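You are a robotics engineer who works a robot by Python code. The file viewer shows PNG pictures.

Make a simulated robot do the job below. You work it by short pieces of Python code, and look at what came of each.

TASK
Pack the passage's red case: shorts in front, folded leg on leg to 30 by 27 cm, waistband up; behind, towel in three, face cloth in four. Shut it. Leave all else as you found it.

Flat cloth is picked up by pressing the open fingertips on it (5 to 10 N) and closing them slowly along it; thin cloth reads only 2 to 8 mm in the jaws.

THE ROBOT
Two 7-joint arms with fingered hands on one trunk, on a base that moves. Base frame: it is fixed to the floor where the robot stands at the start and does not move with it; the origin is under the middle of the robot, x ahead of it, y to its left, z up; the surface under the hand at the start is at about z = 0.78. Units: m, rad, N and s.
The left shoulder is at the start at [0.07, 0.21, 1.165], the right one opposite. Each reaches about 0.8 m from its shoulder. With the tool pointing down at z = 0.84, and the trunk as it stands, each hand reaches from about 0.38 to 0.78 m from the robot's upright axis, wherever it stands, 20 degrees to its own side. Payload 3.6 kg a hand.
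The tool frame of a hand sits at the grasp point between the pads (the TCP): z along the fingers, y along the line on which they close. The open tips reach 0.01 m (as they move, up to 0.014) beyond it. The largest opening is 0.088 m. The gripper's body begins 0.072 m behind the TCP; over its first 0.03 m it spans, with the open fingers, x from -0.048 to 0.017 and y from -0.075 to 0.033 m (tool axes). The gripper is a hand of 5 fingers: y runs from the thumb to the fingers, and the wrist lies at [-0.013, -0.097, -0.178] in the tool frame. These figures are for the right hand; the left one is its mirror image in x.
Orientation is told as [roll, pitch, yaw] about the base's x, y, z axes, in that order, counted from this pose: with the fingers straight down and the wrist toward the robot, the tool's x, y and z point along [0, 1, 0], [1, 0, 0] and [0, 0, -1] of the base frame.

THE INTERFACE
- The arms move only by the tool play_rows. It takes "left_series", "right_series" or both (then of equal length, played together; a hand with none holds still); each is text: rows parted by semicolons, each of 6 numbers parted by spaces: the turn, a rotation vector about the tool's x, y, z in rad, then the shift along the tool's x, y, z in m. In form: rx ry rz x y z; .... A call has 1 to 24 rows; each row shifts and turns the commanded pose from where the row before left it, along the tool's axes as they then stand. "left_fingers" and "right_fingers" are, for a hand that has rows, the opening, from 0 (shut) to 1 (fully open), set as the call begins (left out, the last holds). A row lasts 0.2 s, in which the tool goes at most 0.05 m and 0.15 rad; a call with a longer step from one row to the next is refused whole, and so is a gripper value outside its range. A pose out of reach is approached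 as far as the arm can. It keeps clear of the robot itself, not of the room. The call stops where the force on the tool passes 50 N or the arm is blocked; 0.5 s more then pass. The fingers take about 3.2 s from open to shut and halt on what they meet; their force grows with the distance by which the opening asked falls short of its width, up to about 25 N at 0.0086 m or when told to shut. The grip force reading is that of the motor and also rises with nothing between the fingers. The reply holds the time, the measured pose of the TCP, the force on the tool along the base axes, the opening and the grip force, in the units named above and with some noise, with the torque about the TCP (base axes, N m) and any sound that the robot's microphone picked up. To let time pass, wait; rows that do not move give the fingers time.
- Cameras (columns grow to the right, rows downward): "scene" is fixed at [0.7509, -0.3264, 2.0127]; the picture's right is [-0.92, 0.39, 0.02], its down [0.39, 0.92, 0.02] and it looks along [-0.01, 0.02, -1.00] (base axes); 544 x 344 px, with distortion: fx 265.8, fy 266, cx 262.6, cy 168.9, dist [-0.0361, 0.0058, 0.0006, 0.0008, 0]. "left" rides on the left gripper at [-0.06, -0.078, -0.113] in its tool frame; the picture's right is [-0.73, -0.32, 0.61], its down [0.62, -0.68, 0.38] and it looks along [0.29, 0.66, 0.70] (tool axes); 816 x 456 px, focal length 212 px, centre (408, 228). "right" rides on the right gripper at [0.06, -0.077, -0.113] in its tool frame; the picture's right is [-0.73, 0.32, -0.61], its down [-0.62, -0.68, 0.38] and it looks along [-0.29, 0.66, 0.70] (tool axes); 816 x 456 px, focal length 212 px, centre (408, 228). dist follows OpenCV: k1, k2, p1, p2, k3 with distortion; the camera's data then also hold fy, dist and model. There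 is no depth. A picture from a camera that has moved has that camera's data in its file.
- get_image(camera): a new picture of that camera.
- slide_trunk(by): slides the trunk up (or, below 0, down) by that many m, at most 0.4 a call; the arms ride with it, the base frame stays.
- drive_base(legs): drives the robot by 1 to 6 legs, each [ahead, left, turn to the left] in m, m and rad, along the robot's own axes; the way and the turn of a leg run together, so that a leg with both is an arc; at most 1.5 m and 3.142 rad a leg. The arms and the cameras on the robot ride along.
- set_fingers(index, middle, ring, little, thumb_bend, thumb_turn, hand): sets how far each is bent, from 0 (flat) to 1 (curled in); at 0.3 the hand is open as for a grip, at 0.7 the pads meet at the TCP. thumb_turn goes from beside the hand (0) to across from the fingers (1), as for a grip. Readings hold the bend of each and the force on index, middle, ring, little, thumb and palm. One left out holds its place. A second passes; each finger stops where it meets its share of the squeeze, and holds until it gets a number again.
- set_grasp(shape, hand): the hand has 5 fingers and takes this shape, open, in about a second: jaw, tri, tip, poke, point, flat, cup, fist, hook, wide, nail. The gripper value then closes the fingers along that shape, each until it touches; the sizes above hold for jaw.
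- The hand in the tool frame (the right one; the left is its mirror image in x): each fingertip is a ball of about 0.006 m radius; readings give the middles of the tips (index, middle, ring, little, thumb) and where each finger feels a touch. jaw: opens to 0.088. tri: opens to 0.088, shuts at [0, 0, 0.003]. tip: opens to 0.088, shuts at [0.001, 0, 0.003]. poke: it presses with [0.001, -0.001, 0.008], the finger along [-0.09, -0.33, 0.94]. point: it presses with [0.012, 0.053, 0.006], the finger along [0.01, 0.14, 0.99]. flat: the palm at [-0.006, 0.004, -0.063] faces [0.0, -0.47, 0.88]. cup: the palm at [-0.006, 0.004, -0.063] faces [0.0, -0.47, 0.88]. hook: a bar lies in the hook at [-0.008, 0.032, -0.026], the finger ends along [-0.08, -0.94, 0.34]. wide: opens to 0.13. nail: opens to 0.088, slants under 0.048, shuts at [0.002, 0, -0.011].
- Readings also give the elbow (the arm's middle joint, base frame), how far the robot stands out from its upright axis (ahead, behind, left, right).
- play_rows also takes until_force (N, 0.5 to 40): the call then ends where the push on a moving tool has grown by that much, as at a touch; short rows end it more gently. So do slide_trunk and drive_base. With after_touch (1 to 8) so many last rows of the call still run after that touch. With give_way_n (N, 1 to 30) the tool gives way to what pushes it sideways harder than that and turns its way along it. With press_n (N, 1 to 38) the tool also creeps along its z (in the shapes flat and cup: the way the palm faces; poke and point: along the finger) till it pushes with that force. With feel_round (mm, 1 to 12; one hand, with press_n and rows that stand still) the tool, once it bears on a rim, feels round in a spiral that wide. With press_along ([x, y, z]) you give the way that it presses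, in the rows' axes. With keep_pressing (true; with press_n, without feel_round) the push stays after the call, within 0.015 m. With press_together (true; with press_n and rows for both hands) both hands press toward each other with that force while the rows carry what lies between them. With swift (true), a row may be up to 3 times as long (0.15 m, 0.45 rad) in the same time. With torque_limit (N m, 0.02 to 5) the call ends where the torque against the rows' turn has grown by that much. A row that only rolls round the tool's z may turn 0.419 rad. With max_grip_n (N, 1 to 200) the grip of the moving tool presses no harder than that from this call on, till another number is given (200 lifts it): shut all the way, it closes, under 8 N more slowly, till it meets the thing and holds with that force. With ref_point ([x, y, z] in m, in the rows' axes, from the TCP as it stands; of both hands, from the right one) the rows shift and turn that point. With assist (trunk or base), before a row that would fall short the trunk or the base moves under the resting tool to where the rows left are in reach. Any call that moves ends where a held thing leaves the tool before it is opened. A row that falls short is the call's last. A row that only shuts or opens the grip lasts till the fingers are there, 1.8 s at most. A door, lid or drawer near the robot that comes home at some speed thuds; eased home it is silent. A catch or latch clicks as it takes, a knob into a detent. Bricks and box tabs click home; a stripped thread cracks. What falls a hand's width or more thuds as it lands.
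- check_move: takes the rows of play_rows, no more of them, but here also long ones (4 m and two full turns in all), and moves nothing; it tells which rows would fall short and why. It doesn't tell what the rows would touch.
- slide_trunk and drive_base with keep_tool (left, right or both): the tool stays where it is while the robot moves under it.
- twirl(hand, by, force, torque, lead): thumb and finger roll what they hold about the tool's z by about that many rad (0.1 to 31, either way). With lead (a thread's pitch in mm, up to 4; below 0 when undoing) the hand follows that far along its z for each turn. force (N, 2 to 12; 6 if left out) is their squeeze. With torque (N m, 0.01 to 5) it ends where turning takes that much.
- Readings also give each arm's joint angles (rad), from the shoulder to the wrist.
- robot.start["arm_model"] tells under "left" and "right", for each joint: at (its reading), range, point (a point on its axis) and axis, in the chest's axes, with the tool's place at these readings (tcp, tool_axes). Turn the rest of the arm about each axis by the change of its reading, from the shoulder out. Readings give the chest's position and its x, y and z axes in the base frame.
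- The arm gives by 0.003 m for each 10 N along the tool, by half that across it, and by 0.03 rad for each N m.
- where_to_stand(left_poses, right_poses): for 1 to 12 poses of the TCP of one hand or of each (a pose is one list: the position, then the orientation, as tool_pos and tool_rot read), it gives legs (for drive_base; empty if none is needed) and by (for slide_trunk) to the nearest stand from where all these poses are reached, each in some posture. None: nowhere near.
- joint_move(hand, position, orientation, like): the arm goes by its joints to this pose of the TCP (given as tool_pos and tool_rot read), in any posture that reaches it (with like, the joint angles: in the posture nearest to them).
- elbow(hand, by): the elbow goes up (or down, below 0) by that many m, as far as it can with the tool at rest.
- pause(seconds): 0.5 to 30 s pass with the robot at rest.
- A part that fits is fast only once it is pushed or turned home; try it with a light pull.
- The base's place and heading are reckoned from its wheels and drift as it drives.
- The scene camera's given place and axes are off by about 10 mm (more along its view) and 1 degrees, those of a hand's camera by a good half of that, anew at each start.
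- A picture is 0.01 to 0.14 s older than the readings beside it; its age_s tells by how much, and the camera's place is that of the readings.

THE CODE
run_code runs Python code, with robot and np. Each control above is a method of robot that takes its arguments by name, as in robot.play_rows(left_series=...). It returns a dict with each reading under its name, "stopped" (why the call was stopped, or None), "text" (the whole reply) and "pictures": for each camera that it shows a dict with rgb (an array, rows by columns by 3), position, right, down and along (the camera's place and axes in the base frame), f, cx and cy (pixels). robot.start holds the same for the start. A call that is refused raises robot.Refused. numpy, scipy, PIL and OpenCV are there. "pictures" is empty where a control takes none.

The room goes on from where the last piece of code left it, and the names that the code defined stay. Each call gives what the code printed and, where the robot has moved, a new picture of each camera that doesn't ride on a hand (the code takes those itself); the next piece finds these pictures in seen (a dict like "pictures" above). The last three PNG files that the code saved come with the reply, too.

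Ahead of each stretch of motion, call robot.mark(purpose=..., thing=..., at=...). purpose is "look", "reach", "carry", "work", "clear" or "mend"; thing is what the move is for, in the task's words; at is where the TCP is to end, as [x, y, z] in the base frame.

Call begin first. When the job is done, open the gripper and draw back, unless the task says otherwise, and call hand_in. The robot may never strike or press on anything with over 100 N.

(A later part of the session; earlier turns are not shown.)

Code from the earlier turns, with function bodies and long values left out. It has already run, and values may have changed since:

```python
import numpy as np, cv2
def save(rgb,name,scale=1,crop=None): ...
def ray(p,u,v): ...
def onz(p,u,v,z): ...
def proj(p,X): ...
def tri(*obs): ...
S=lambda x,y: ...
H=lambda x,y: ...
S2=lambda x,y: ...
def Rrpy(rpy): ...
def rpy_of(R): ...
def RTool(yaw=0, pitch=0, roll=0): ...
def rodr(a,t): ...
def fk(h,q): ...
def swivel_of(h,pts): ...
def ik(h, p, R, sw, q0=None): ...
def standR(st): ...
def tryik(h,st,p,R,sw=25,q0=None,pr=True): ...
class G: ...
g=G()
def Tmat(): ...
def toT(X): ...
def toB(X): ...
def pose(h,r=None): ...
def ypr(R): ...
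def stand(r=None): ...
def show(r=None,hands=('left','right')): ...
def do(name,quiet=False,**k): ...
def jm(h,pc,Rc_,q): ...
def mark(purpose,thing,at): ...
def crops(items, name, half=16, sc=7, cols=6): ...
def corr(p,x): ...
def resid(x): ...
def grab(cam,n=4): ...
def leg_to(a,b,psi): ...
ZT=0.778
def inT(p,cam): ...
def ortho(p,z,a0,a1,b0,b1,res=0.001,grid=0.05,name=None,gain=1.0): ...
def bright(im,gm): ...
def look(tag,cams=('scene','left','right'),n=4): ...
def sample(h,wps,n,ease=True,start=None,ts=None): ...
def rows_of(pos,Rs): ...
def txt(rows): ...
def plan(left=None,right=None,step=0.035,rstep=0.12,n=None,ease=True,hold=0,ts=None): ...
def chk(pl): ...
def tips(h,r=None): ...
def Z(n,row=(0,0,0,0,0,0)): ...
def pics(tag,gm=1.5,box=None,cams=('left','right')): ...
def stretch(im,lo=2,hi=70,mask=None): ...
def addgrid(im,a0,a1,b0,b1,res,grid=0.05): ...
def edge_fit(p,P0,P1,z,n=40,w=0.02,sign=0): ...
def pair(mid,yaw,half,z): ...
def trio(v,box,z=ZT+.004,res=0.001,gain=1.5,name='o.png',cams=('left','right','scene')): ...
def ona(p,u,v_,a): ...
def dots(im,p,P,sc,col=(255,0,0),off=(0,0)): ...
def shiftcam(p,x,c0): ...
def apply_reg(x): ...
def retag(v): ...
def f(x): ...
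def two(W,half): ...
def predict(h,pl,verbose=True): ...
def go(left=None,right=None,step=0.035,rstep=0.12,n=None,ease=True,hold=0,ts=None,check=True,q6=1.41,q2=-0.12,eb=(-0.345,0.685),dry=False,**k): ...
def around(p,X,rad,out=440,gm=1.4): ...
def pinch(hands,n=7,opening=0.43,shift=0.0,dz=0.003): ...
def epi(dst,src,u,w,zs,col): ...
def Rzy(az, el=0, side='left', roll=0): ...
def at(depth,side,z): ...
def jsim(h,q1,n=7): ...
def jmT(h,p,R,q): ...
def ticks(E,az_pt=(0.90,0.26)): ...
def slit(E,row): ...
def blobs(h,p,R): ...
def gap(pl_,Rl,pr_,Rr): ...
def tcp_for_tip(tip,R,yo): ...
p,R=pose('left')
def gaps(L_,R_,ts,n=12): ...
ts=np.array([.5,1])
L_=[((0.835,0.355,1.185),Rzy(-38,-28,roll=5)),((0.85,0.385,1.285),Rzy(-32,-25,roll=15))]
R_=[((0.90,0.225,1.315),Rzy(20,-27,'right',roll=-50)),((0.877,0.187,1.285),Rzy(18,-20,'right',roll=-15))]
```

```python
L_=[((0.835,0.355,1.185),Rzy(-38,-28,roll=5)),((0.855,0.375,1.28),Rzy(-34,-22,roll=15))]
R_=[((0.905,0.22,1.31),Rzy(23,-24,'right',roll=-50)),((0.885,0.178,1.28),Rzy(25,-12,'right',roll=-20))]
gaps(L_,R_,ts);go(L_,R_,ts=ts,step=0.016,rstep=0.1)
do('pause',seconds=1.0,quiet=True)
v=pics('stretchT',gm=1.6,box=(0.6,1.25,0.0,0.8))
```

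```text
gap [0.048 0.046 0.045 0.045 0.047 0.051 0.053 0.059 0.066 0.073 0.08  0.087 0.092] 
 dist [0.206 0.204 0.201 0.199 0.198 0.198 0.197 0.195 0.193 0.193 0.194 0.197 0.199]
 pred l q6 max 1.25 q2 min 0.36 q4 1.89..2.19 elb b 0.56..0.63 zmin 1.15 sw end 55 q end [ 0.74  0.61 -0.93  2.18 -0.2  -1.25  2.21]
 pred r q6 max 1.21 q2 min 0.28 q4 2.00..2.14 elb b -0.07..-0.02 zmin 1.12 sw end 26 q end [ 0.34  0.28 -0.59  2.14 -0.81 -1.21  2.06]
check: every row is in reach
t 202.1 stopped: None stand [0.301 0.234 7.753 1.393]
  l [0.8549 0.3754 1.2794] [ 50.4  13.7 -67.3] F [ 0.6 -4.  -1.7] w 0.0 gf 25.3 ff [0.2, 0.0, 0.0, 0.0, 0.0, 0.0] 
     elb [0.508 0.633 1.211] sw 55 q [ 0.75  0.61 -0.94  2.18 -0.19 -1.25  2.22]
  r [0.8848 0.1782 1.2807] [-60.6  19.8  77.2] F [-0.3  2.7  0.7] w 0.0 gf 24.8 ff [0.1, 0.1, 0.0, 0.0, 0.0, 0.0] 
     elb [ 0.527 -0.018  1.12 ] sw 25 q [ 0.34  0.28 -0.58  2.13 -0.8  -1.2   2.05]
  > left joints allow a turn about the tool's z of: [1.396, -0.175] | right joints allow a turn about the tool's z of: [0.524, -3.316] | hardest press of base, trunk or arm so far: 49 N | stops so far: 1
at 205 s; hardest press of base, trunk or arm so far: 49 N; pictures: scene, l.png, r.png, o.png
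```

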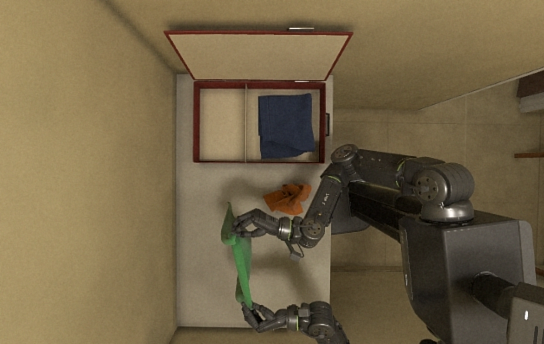

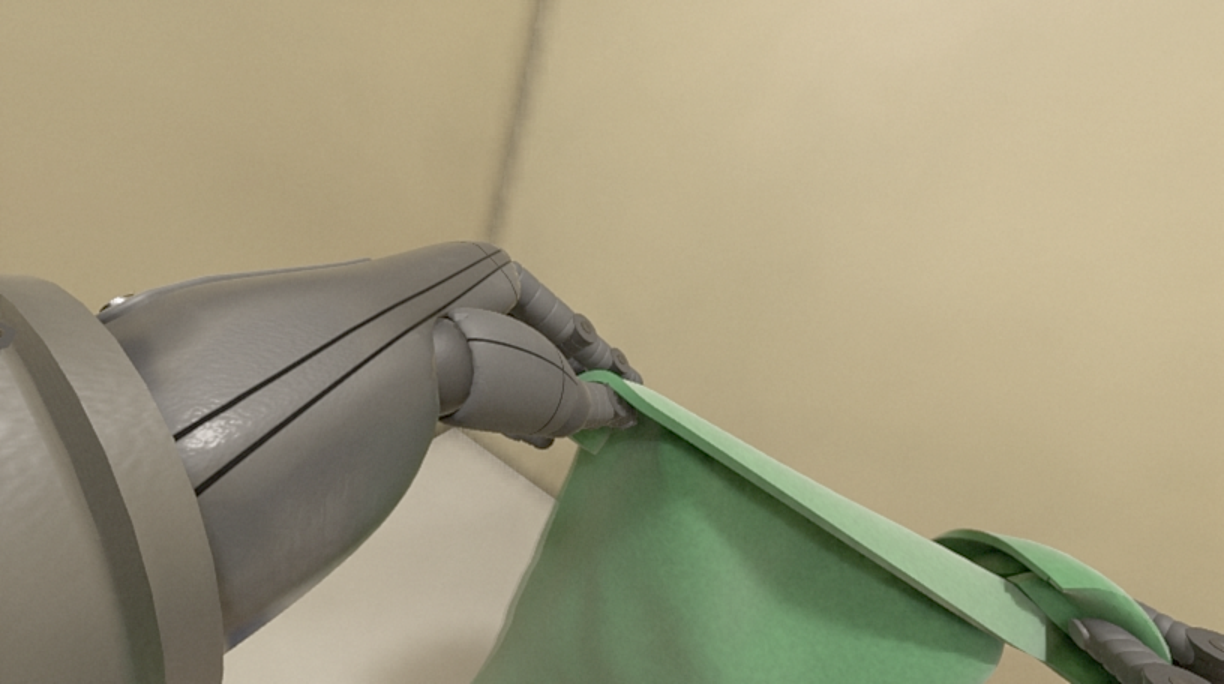

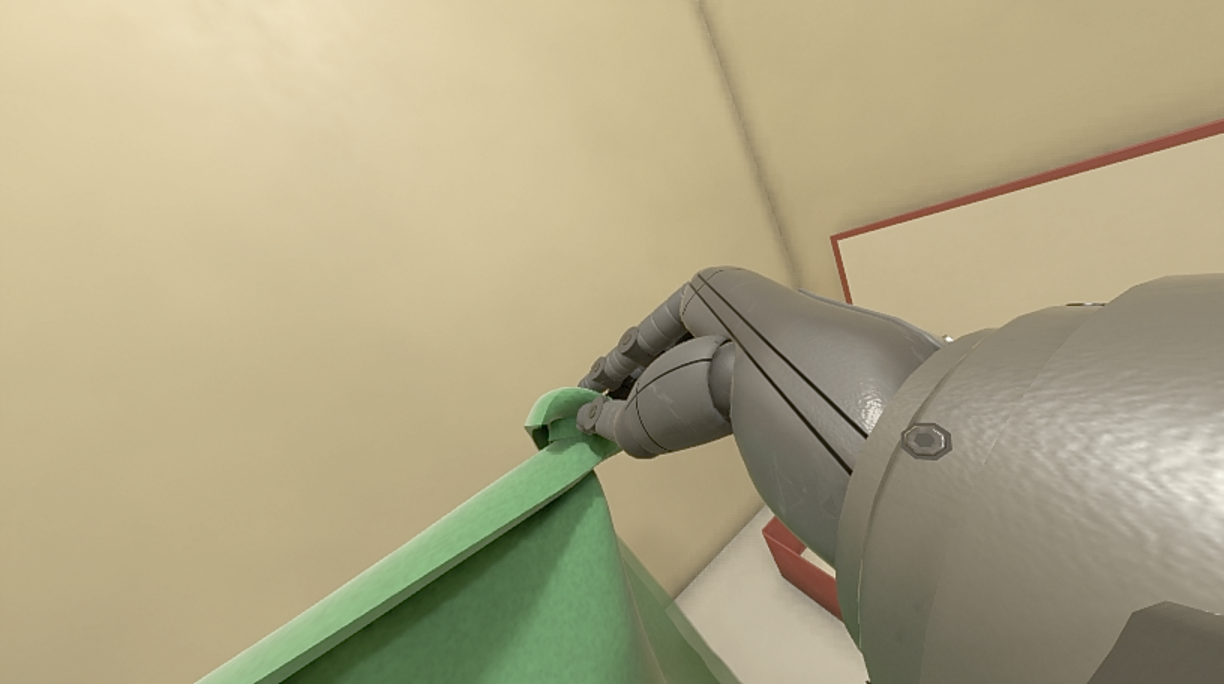

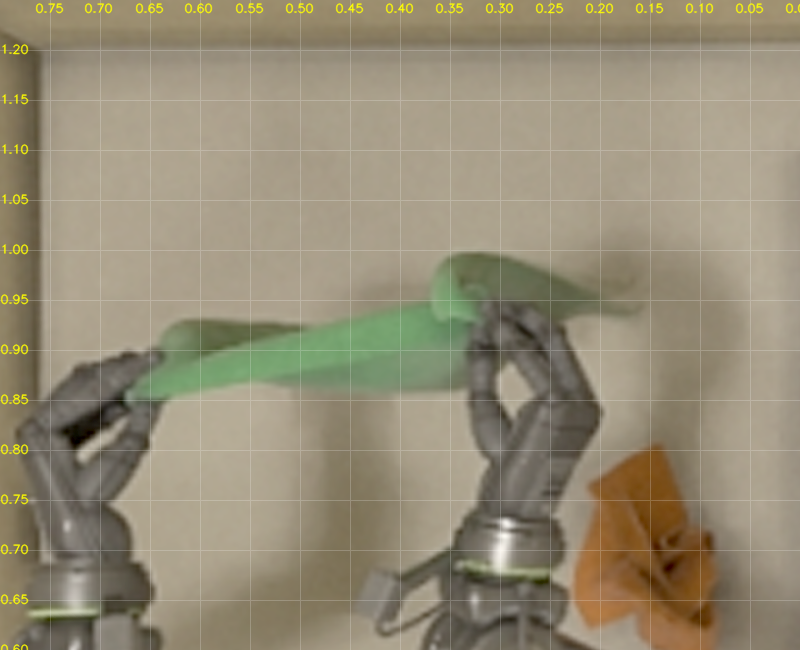

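```python
def L2T(u,w,z,st=None):
    st=st or stand();c,s_=np.cos(np.radians(st[2])),np.sin(np.radians(st[2]));return np.array([st[0]+c*u-s_*w,st[1]+s_*u+c*w,z])
def T2L(p,st=None):
    st=st or stand();c,s_=np.cos(np.radians(st[2])),np.sin(np.radians(st[2]));d=np.array(p[:2])-st[:2];return np.array([c*d[0]+s_*d[1],-s_*d[0]+c*d[1],p[2]])
mark('work','towel',(0.85,0.45,0.82))
do('drive_base',legs=[leg_to(0.11,0.20,24)])
do('pause',seconds=1.0,quiet=True)
print(T2L(pose('left')[0]),T2L(pose('right')[0]))
v=look('preLay',n=2)
ortho(v['scene'],ZT+.05,0.45,1.0,0.05,0.8,name='o.png',gain=1.5);
ps=stand()[2]
L_=[(L2T(0.67,0.066,1.12),Rzy(ps-40,-32,roll=15))];R_=[(L2T(0.672,-0.133,1.12),Rzy(ps+17,-28,'right',roll=-20))]
go(L_,R_,step=0.014,dry=True)
```

```text
t 207.9 stopped: None stand [ 0.11   0.201 24.157  1.393]
  l [0.6016 0.4932 1.2795] [ 66.8  13.7 -67.3] F [ 1.8 -3.2 -1.1] w 0.0 gf 25.5 ff [0.0, 0.1, 0.1, 0.0, 0.0, 0.0] 
     elb [0.196 0.642 1.211] sw 55 q [ 0.75  0.61 -0.94  2.18 -0.2  -1.25  2.22]
  r [0.6861 0.3125 1.2805] [-44.3  19.8  77.1] F [-0.6  2.1  0.9] w 0.0 gf 25.1 ff [0.1, 0.0, 0.1, 0.0, 0.1, 0.0] 
     elb [0.398 0.024 1.119] sw 25 q [ 0.34  0.28 -0.58  2.13 -0.8  -1.2   2.05]
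  > hardest press of base, trunk or arm so far: 49 N | stops so far: 1
[0.568  0.0654 1.2795] [ 0.5713 -0.1338  1.2807]
 pred l q6 max 1.24 q2 min 0.43 q4 1.52..2.16 elb b 0.60..0.64 zmin 1.19 sw end 56 q end [ 0.75  0.43 -1.04  1.52 -0.31 -0.88  2.28]
 pred r q6 max 1.20 q2 min 0.20 q4 1.49..2.12 elb b 0.02..0.06 zmin 1.12 sw end 27 q end [ 0.47  0.2  -0.61  1.49 -0.77 -0.98  2.2 ]
check: every row is in reach
dry []
at 210 s; hardest press of base, trunk or arm so far: 49 N; pictures: scene, o.png
```

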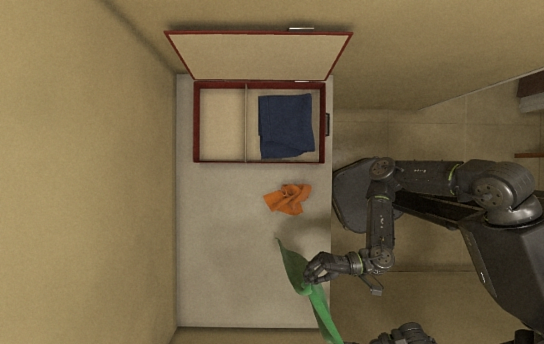

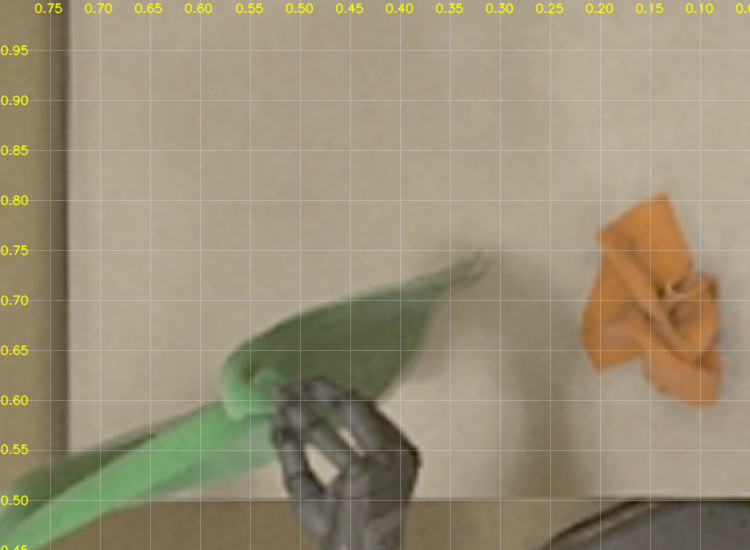

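```python
do('elbow',hand='left',by=-0.04,quiet=True)
print(T2L(toT(g.last['left_elbow'])))
do('drive_base',legs=[leg_to(-0.20,0.27,13)])
v=look('preLay2',n=1)
print(T2L(pose('left')[0]),T2L(pose('right')[0]))
ortho(v['scene'],ZT+.05,0.25,0.8,0.05,0.8,name='o.png',gain=1.5);
```

```text
[0.2402 0.3374 1.172 ]
t 216.3 stopped: None stand [-0.199  0.267 13.462  1.393]
  l [0.3381 0.463  1.2803] [ 56.2  13.8 -67.4] F [ 1.6 -3.8 -1.1] w 0.0 gf 25.0 ff [0.0, 0.0, 0.1, 0.0, 0.0, 0.0] 
     elb [-0.043  0.65   1.172] sw 43 q [ 0.59  0.49 -0.75  2.18 -0.22 -1.22  2.02]
  r [0.3873 0.2703 1.2815] [-54.9  19.8  77.2] F [1.4 1.9 0.2] w 0.0 gf 25.2 ff [0.1, 0.0, 0.0, 0.1, 0.0, 0.0] 
     elb [0.053 0.04  1.119] sw 25 q [ 0.34  0.28 -0.58  2.13 -0.8  -1.2   2.05]
  > hardest press of base, trunk or arm so far: 49 N | stops so far: 1
[0.5682 0.0651 1.2803] [ 0.5712 -0.1338  1.2815]
at 217 s; hardest press of base, trunk or arm so far: 49 N; pictures: scene, o.png
```

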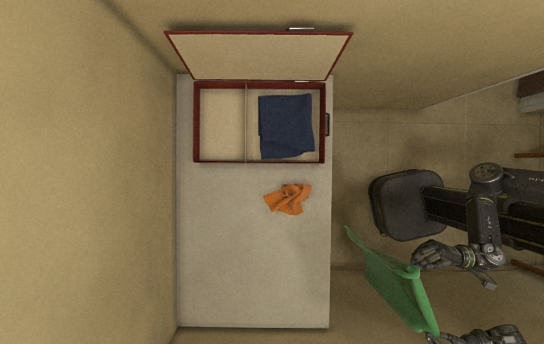

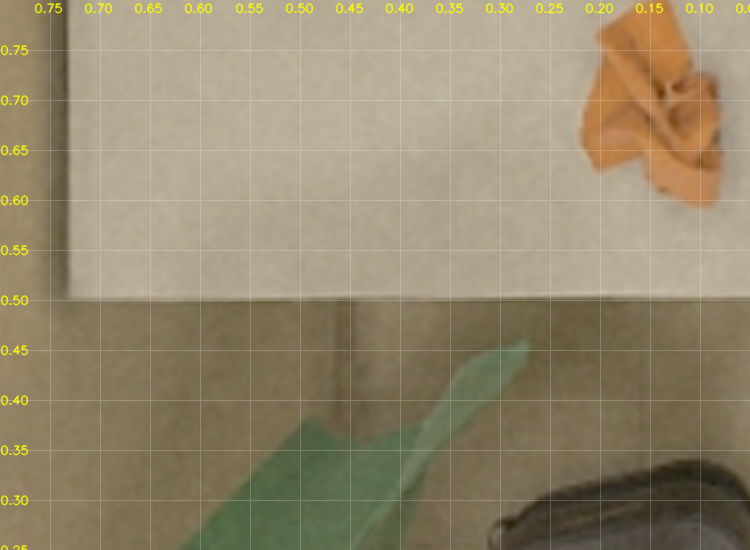

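```python
do('slide_trunk',by=-0.15,quiet=True)
ps=stand()[2]
L_=[(L2T(0.60,0.072,0.92),Rzy(ps-38,-40,roll=20))];R_=[(L2T(0.60,-0.128,0.92),Rzy(ps+17,-36,'right',roll=-20))]
gaps(L_,R_,None,4)
go(L_,R_,step=0.02)
v=look('preLay3',n=1)
ortho(v['scene'],ZT,0.2,0.8,0.05,0.8,name='o.png',gain=1.5);save(bright(v['left']['rgb'],1.6),'l.png',1.2);save(bright(v['right']['rgb'],1.6),'r.png',1.2)
```

```text
gap [0.091 0.085 0.075 0.064 0.057] 
 dist [0.199 0.199 0.199 0.2   0.2  ]
 pred l q6 max 1.20 q2 min 0.44 q4 1.71..2.17 elb b 0.63..0.65 zmin 1.00 sw end 46 q end [ 0.48  0.44 -0.91  1.71 -0.41 -0.97  2.05]
 pred r q6 max 1.20 q2 min 0.24 q4 1.69..2.12 elb b 0.04..0.05 zmin 0.96 sw end 26 q end [ 0.28  0.24 -0.65  1.69 -0.75 -1.11  2.1 ]
check: every row is in reach
t 225.3 stopped: None stand [-0.198  0.267 13.456  1.243]
  l [0.369  0.4765 0.9194] [ 52.   15.4 -48.2] F [ 0.5 -2.3 -0.8] w 0.0 gf 25.4 ff [0.0, 0.1, 0.0, 0.0, 0.0, 0.0] 
     elb [-0.064  0.627  0.994] sw 45 q [ 0.47  0.44 -0.9   1.71 -0.41 -0.96  2.04]
  r [0.415  0.2825 0.9197] [-47.5  16.1  52.5] F [-0.5  1.4  0.4] w 0.0 gf 24.9 ff [0.1, 0.1, 0.0, 0.0, 0.1, 0.1] 
     elb [0.031 0.051 0.958] sw 25 q [ 0.28  0.23 -0.63  1.69 -0.76 -1.1   2.1 ]
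  > left joints allow a turn about the tool's z of: [5.76, -0.873] | right joints allow a turn about the tool's z of: [0.698, -3.316] | hardest press of base, trunk or arm so far: 49 N | stops so far: 1
at 226 s; hardest press of base, trunk or arm so far: 49 N; pictures: scene, o.png, l.png, r.png
```

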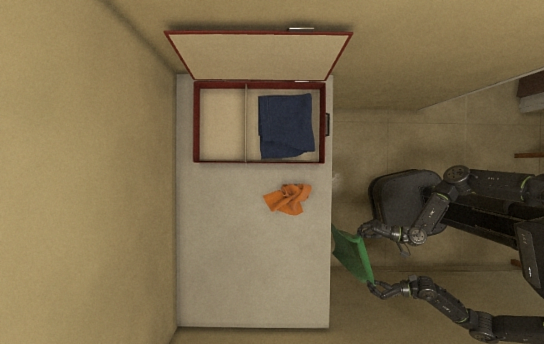

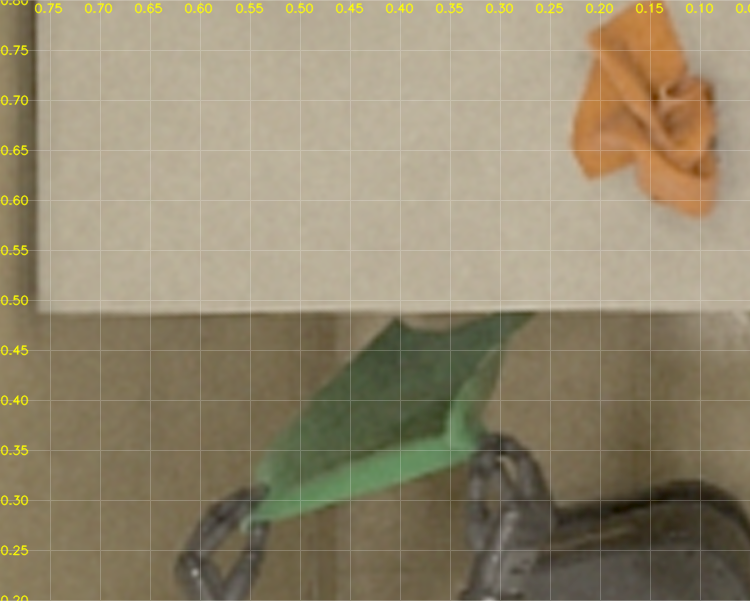

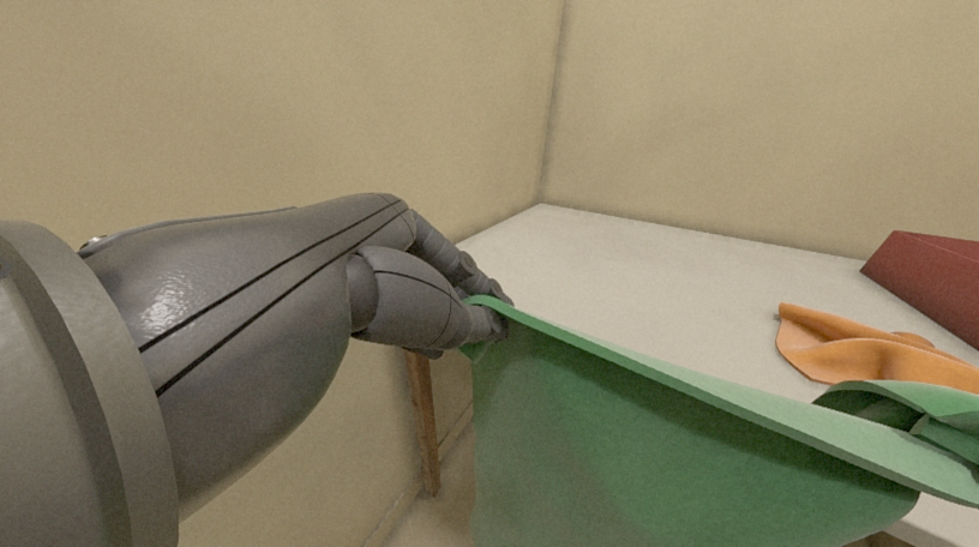

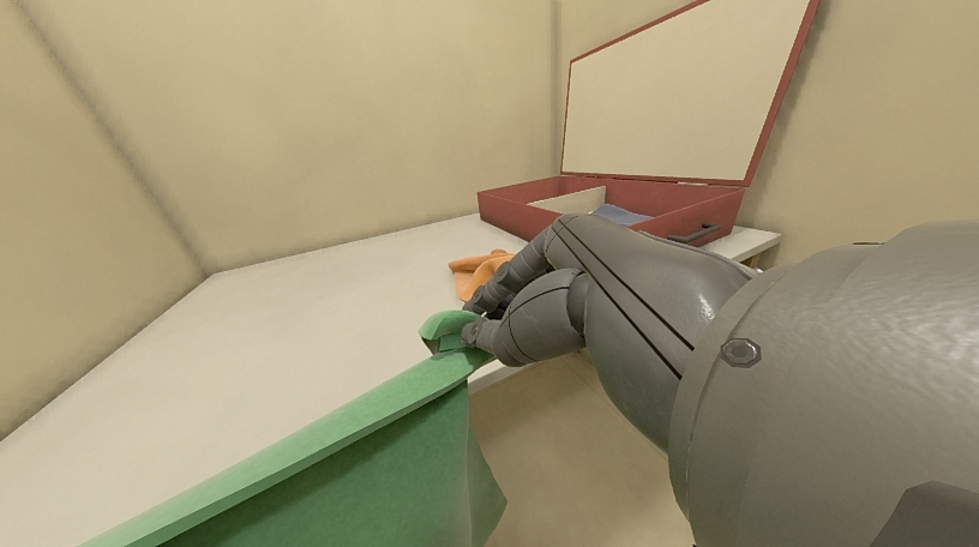

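```python
L_=[(L2T(0.625,0.097,0.92),None)];R_=[(L2T(0.595,-0.101,0.92),None)]
go(L_,R_,step=0.012,quiet=True)
st=stand()
do('drive_base',legs=[leg_to(0.17,0.275,st[2])])
v=pics('drag1',box=(0.35,1.15,0.05,0.8))
```

```text
check: every row is in reach
t 231.1 stopped: None stand [ 0.17   0.277 13.403  1.243]
  l [0.756  0.5152 0.9194] [ 52.   15.4 -48.1] F [ 0.3 -1.9 -0.5] w 0.0 gf 25.2 ff [0.1, 0.0, 0.1, 0.0, 0.1, 0.1] 
     elb [0.312 0.648 1.006] sw 49 q [ 0.52  0.47 -0.89  1.64 -0.35 -0.88  2.04]
  r [0.7731 0.3156 0.9198] [-47.6  16.1  52.4] F [0.5 1.6 0.8] w 0.0 gf 25.1 ff [0.1, 0.0, 0.0, 0.0, 0.1, 0.0] 
     elb [0.399 0.075 0.957] sw 23 q [ 0.29  0.18 -0.68  1.66 -0.8  -1.14  2.11]
  > hardest press of base, trunk or arm so far: 49 N | stops so far: 1
at 233 s; hardest press of base, trunk or arm so far: 49 N; pictures: scene, l.png, r.png, o.png
```

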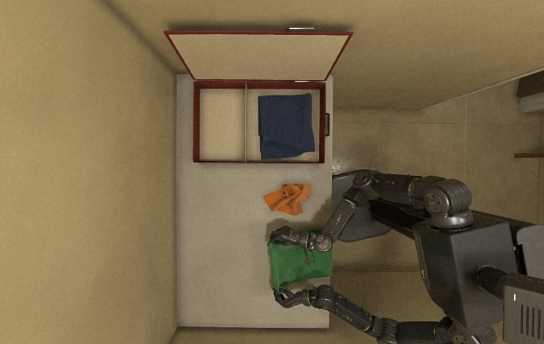

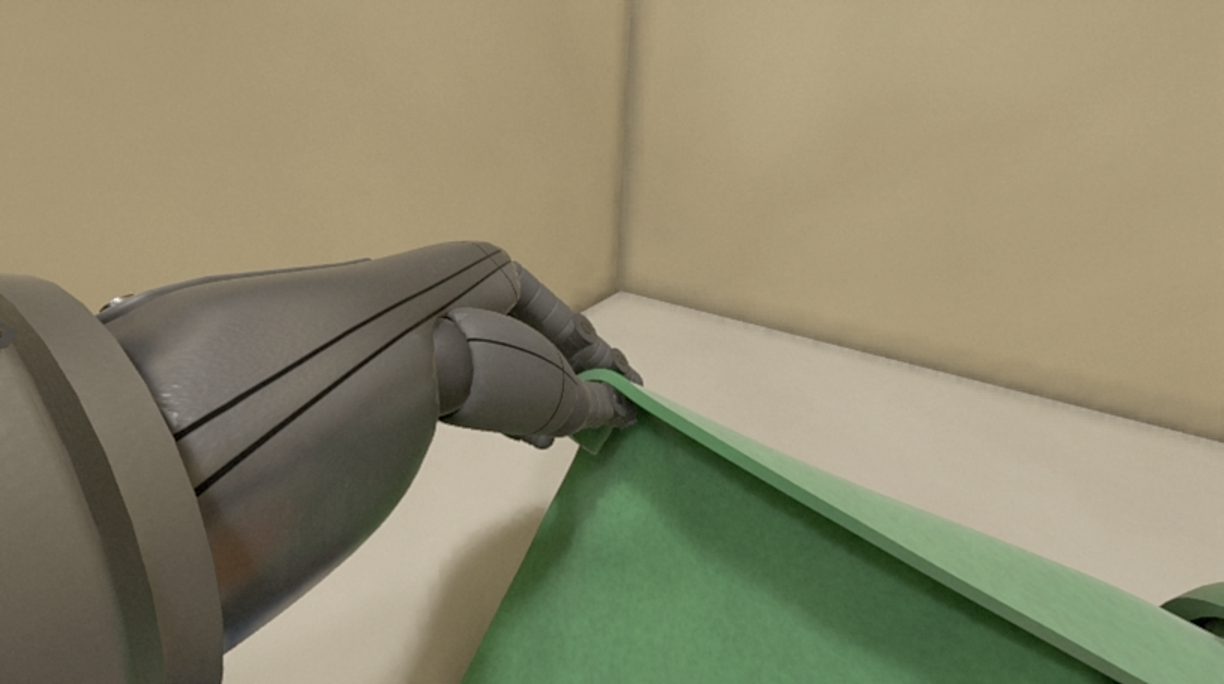

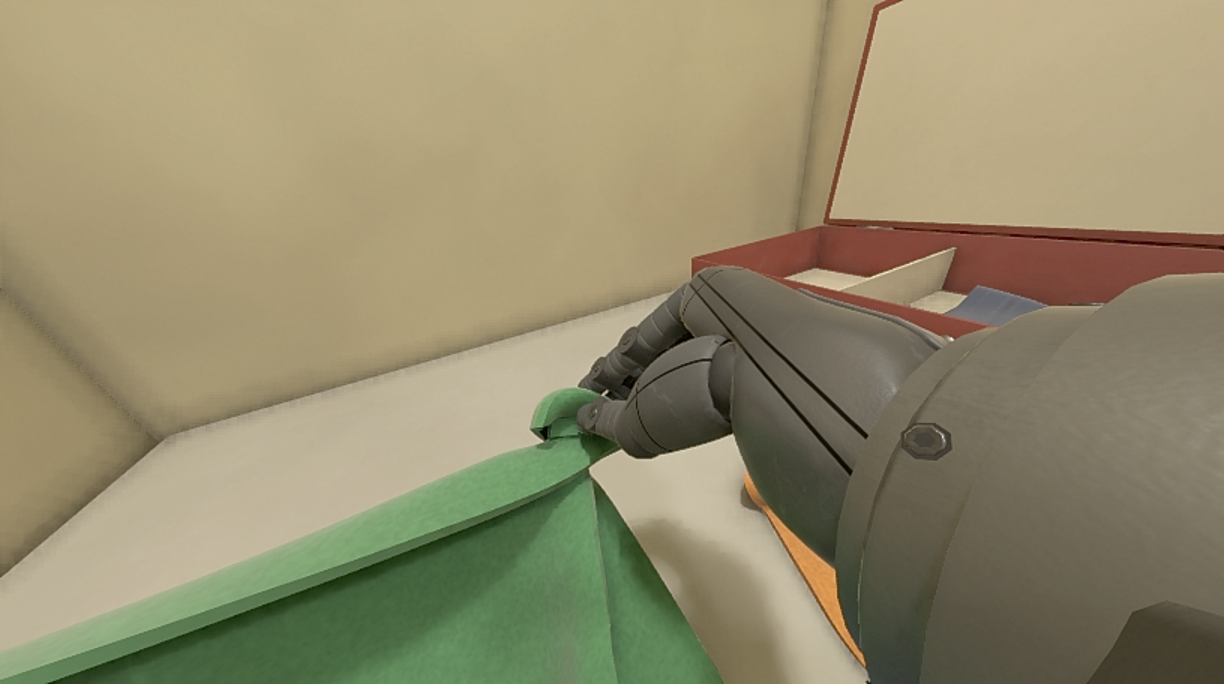

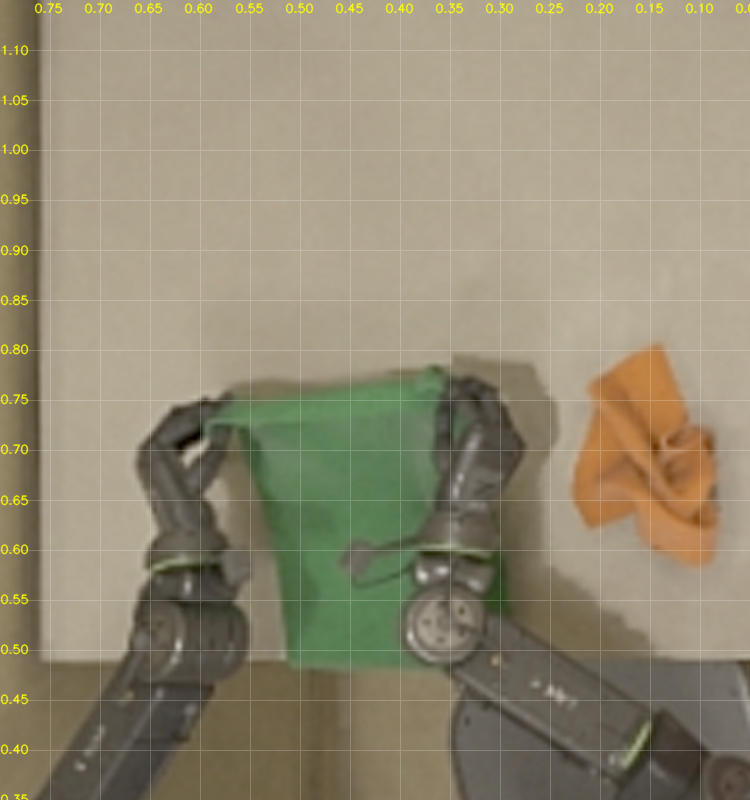

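```python
st=stand()
do('drive_base',legs=[leg_to(0.365,0.285,st[2])])
v=pics('drag2',box=(0.35,1.15,0.05,0.8))
```

```text
t 236.6 stopped: None stand [ 0.366  0.285 13.484  1.243]
  l [0.9508 0.5242 0.9203] [ 52.1  15.4 -48.2] F [ 0.6 -2.6 -1.2] w 0.0 gf 25.0 ff [0.0, 0.0, 0.0, 0.1, 0.1, 0.1] 
     elb [0.507 0.656 1.006] sw 49 q [ 0.52  0.47 -0.89  1.64 -0.35 -0.88  2.05]
  r [0.9682 0.3246 0.9205] [-47.5  16.1  52.4] F [0.1 2.3 0.9] w 0.0 gf 24.9 ff [0.0, 0.0, 0.0, 0.0, 0.0, 0.0] 
     elb [0.595 0.084 0.957] sw 23 q [ 0.29  0.18 -0.68  1.67 -0.8  -1.14  2.11]
  > hardest press of base, trunk or arm so far: 49 N | stops so far: 1
at 237 s; hardest press of base, trunk or arm so far: 49 N; pictures: scene, l.png, r.png, o.png
```

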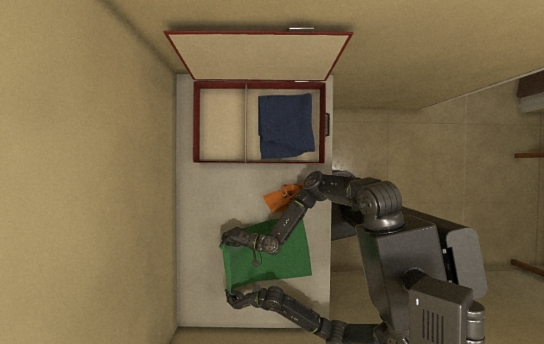

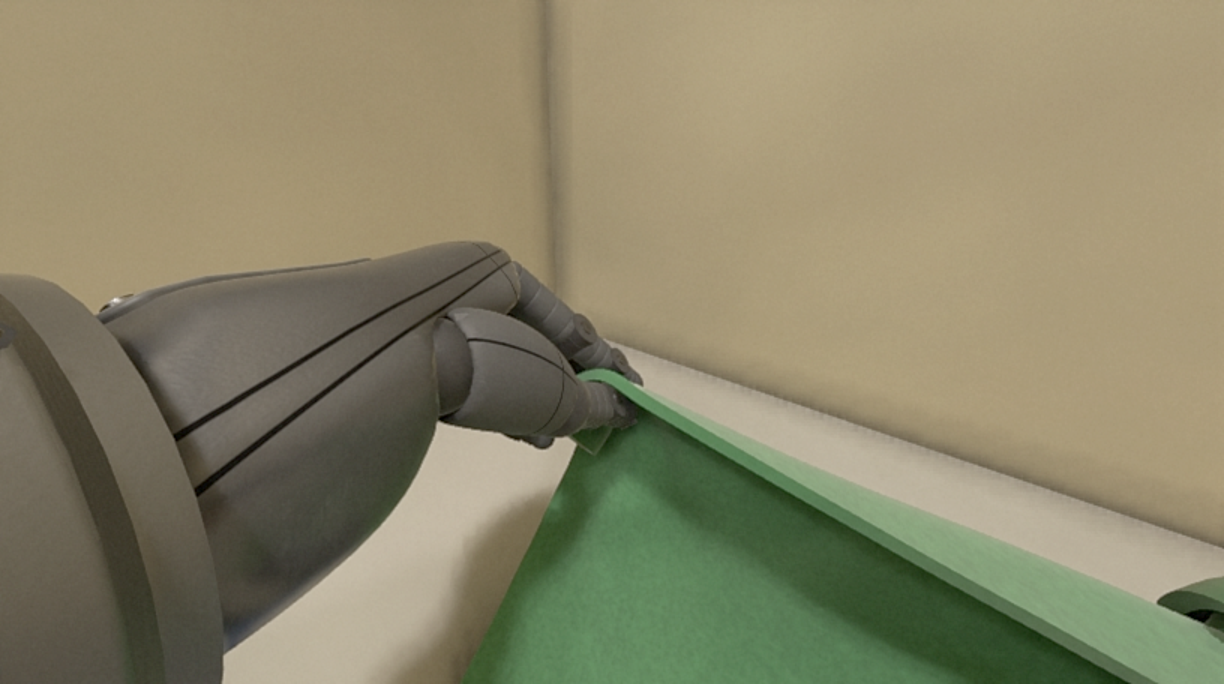

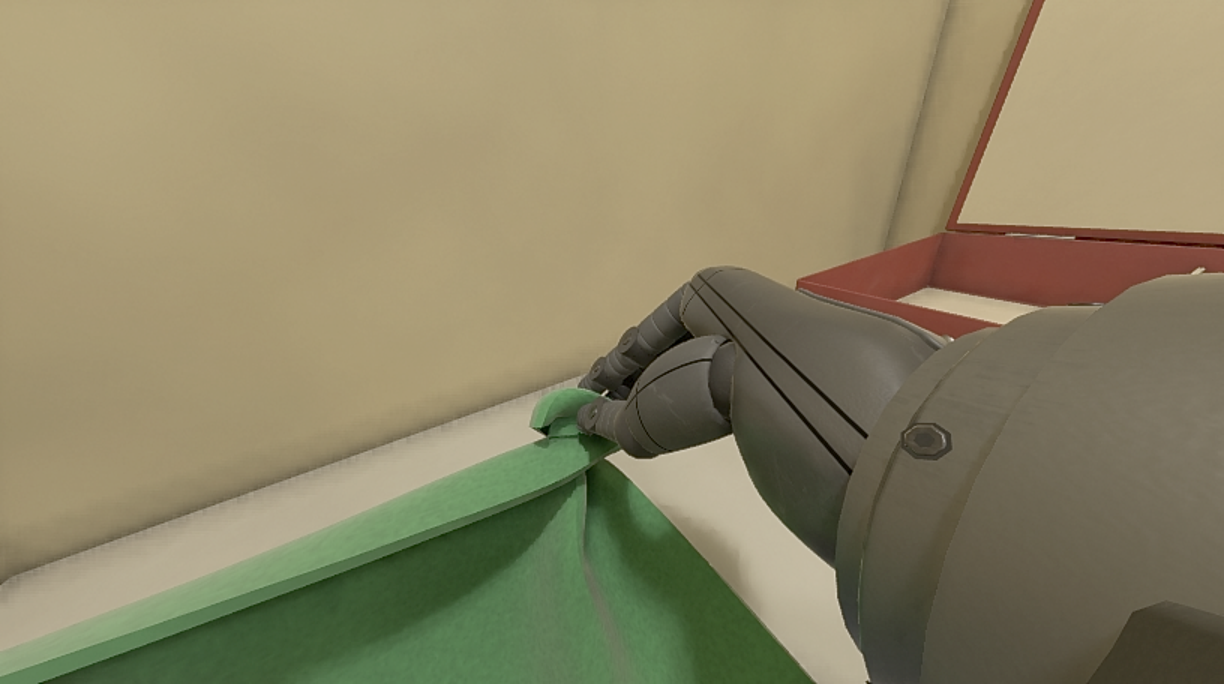

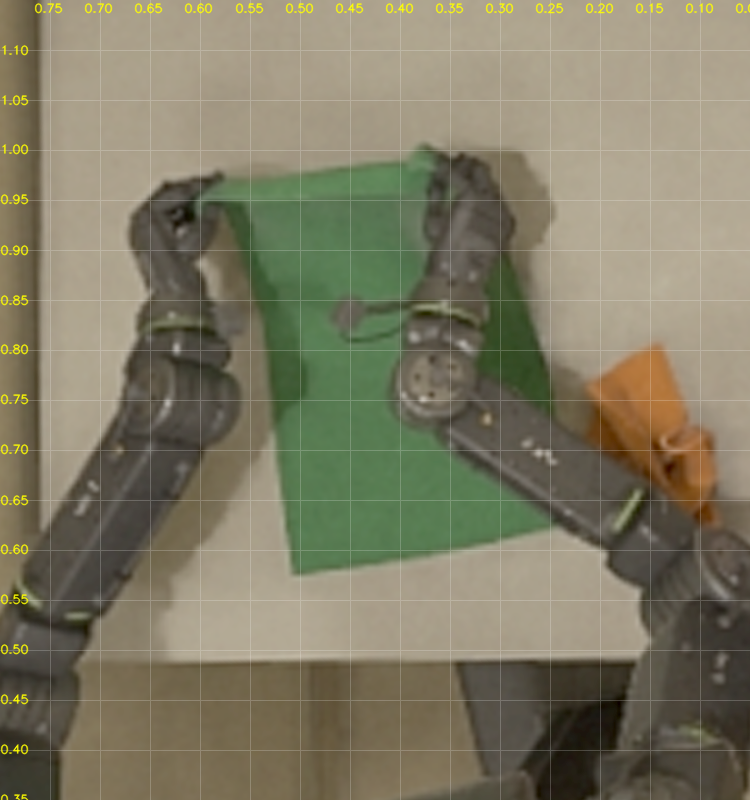

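```python
mark('work','towel',(0.77,0.405,0.815))
ps=stand()[2]
L_=[((0.925,0.526,0.885),None),((0.895,0.524,0.875),None)];R_=[((0.955,0.324,0.885),None),((0.93,0.322,0.875),Rzy(ps+10,-36,'right',roll=-15))]
go(L_,R_,step=0.012,quiet=True)
st=stand()
do('drive_base',legs=[leg_to(st[0]-0.105,st[1]-0.015,st[2])],quiet=True)
L_=[((0.768,0.507,0.85),None),((0.757,0.505,0.825),None)];R_=[((0.805,0.305,0.85),None),((0.795,0.304,0.825),None)]
go(L_,R_,step=0.01)
v=pics('foldT1',box=(0.45,1.05,0.05,0.7))
```

```text
check: every row is in reach
 pred l q6 max 0.85 q2 min 0.52 q4 1.67..1.73 elb b 0.64..0.65 zmin 0.98 sw end 46 q end [ 0.21  0.52 -0.88  1.67 -0.72 -0.79  2.3 ]
 pred r q6 max 1.24 q2 min 0.08 q4 1.51..1.59 elb b 0.09..0.09 zmin 0.94 sw end 11 q end [ 0.11  0.08 -0.72  1.51 -1.08 -1.21  2.46]
check: every row is in reach
t 243.0 stopped: None stand [ 0.261  0.27  13.531  1.244]
  l [0.7571 0.5046 0.8256] [ 52.1  15.4 -48.2] F [ 1.1 -3.  -0.7] w 0.0 gf 25.3 ff [0.0, 0.0, 0.0, 0.1, 0.0, 0.0] 
     elb [0.322 0.635 0.976] sw 46 q [ 0.22  0.52 -0.88  1.66 -0.72 -0.79  2.31]
  r [0.7941 0.3043 0.8255] [-57.6  12.2  53. ] F [0.3 1.9 1.4] w 0.0 gf 25.2 ff [0.0, 0.1, 0.0, 0.0, 0.0, 0.0] 
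     elb [0.43  0.089 0.941] sw 11 q [ 0.1   0.08 -0.71  1.5  -1.09 -1.2   2.46]
  > left joints allow a turn about the tool's z of: [3.142, -1.222] | right joints allow a turn about the tool's z of: [0.698, -3.491] | hardest press of base, trunk or arm so far: 49 N | stops so far: 1
at 243 s; hardest press of base, trunk or arm so far: 49 N; pictures: scene, l.png, r.png, o.png
```

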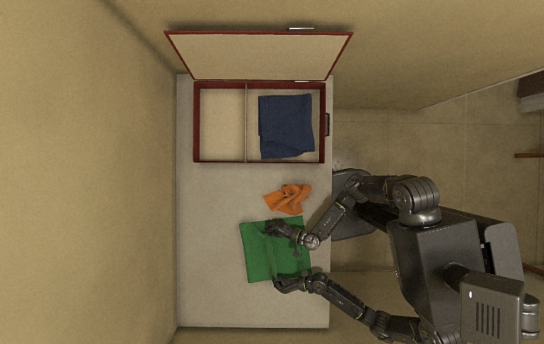

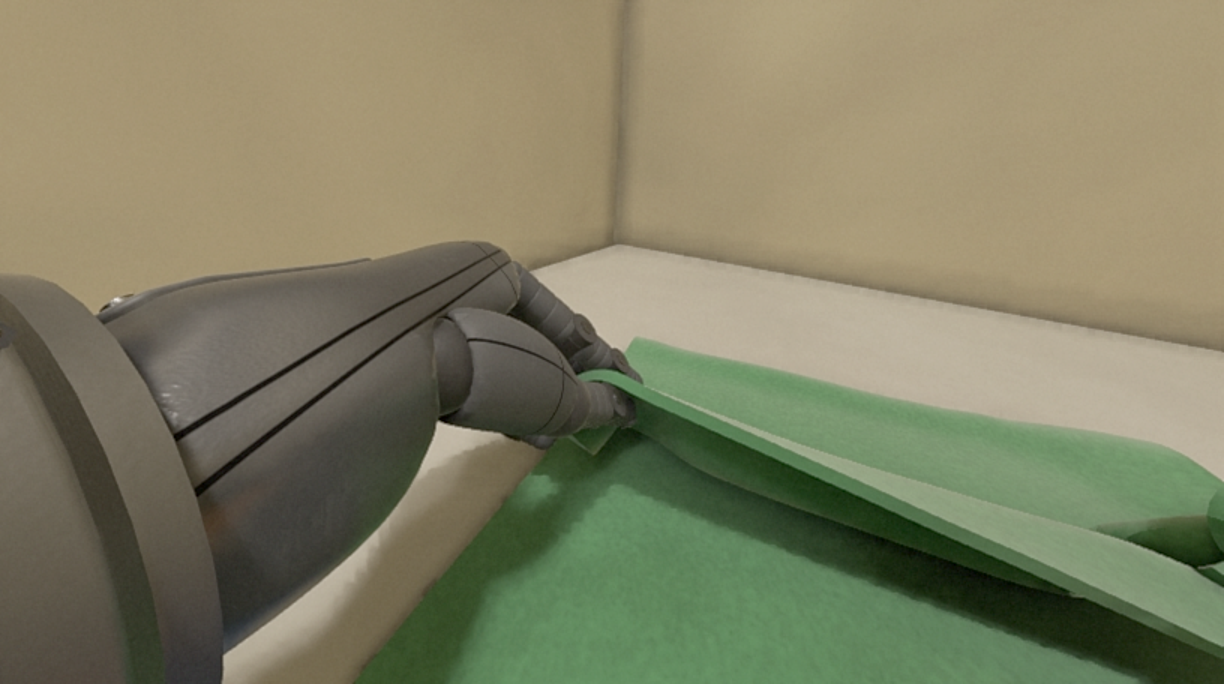

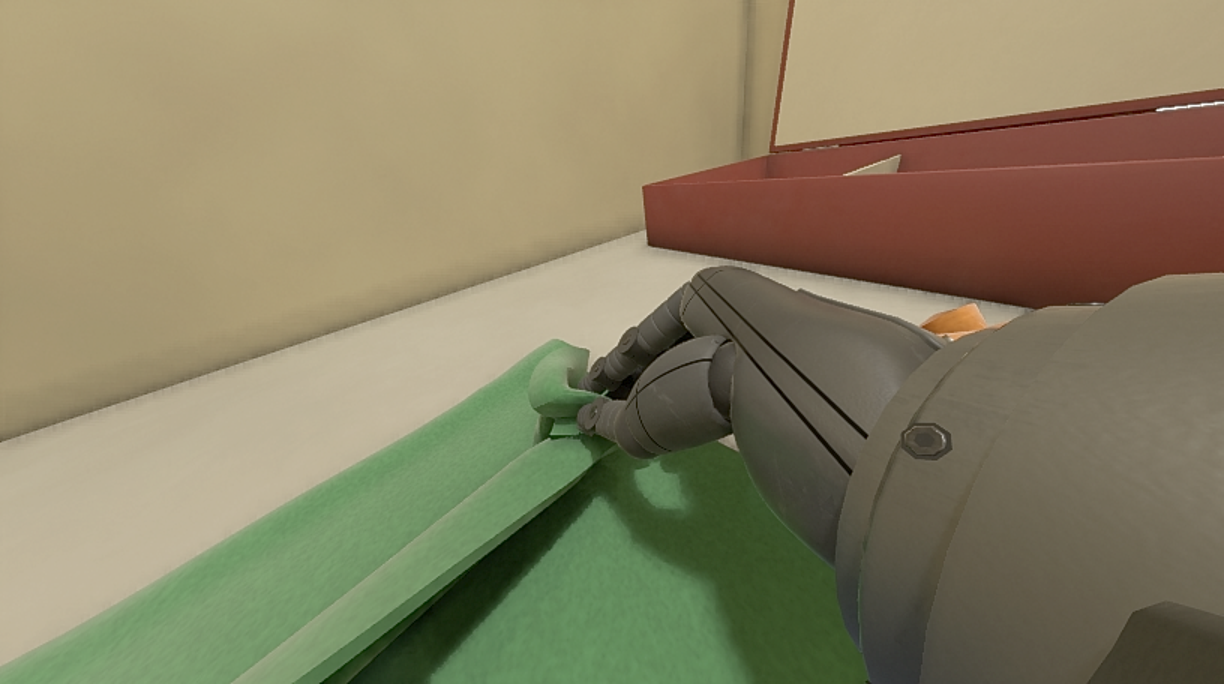

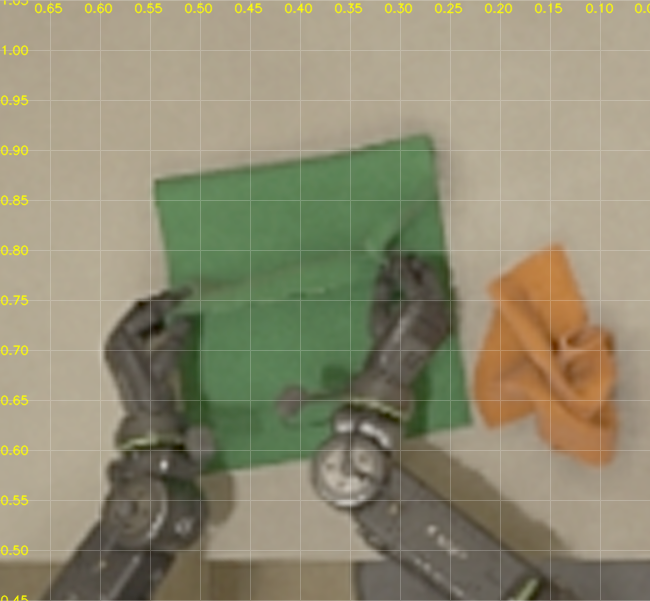

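```python
L_=[((0.752,0.505,0.815),None)];R_=[((0.788,0.303,0.817),None)]
go(L_,R_,step=0.006,quiet=True)
p,R=pose('right')
go(right=[(p+0.018*R[:,1],None)],n=9,right_fingers=0.55)
v=pics('foldT2',box=(0.45,1.05,0.05,0.7))
```

```text
check: every row is in reach
 pred r q6 max 1.20 q2 min 0.08 q4 1.49..1.52 elb b 0.08..0.09 zmin 0.94 sw end 12 q end [ 0.09  0.11 -0.69  1.52 -1.07 -1.18  2.46]
check: every row is in reach
t 246.2 stopped: None stand [ 0.261  0.27  13.531  1.244]
  l [0.7521 0.5054 0.8149] [ 52.1  15.4 -48.2] F [ 0.4 -1.9  0.1] w 0.0 gf 24.7 ff [0.0, 0.0, 0.0, 0.0, 0.0, 0.1] 
     elb [0.318 0.632 0.974] sw 46 q [ 0.2   0.51 -0.87  1.64 -0.76 -0.77  2.34]
  r [0.7975 0.2874 0.8212] [-57.6  12.2  53. ] F [0.5 1.3 1.2] w 0.0477 gf 0.1 ff [0.0, 0.1, 0.1, 0.0, 0.0, 0.0] 
     elb [0.428 0.077 0.94 ] sw 12 q [ 0.09  0.11 -0.69  1.52 -1.07 -1.18  2.46]
  > right joints allow a turn about the tool's z of: [0.873, -5.76] | hardest press of base, trunk or arm so far: 49 N | stops so far: 1
at 246 s; hardest press of base, trunk or arm so far: 49 N; pictures: scene, l.png, r.png, o.png
```

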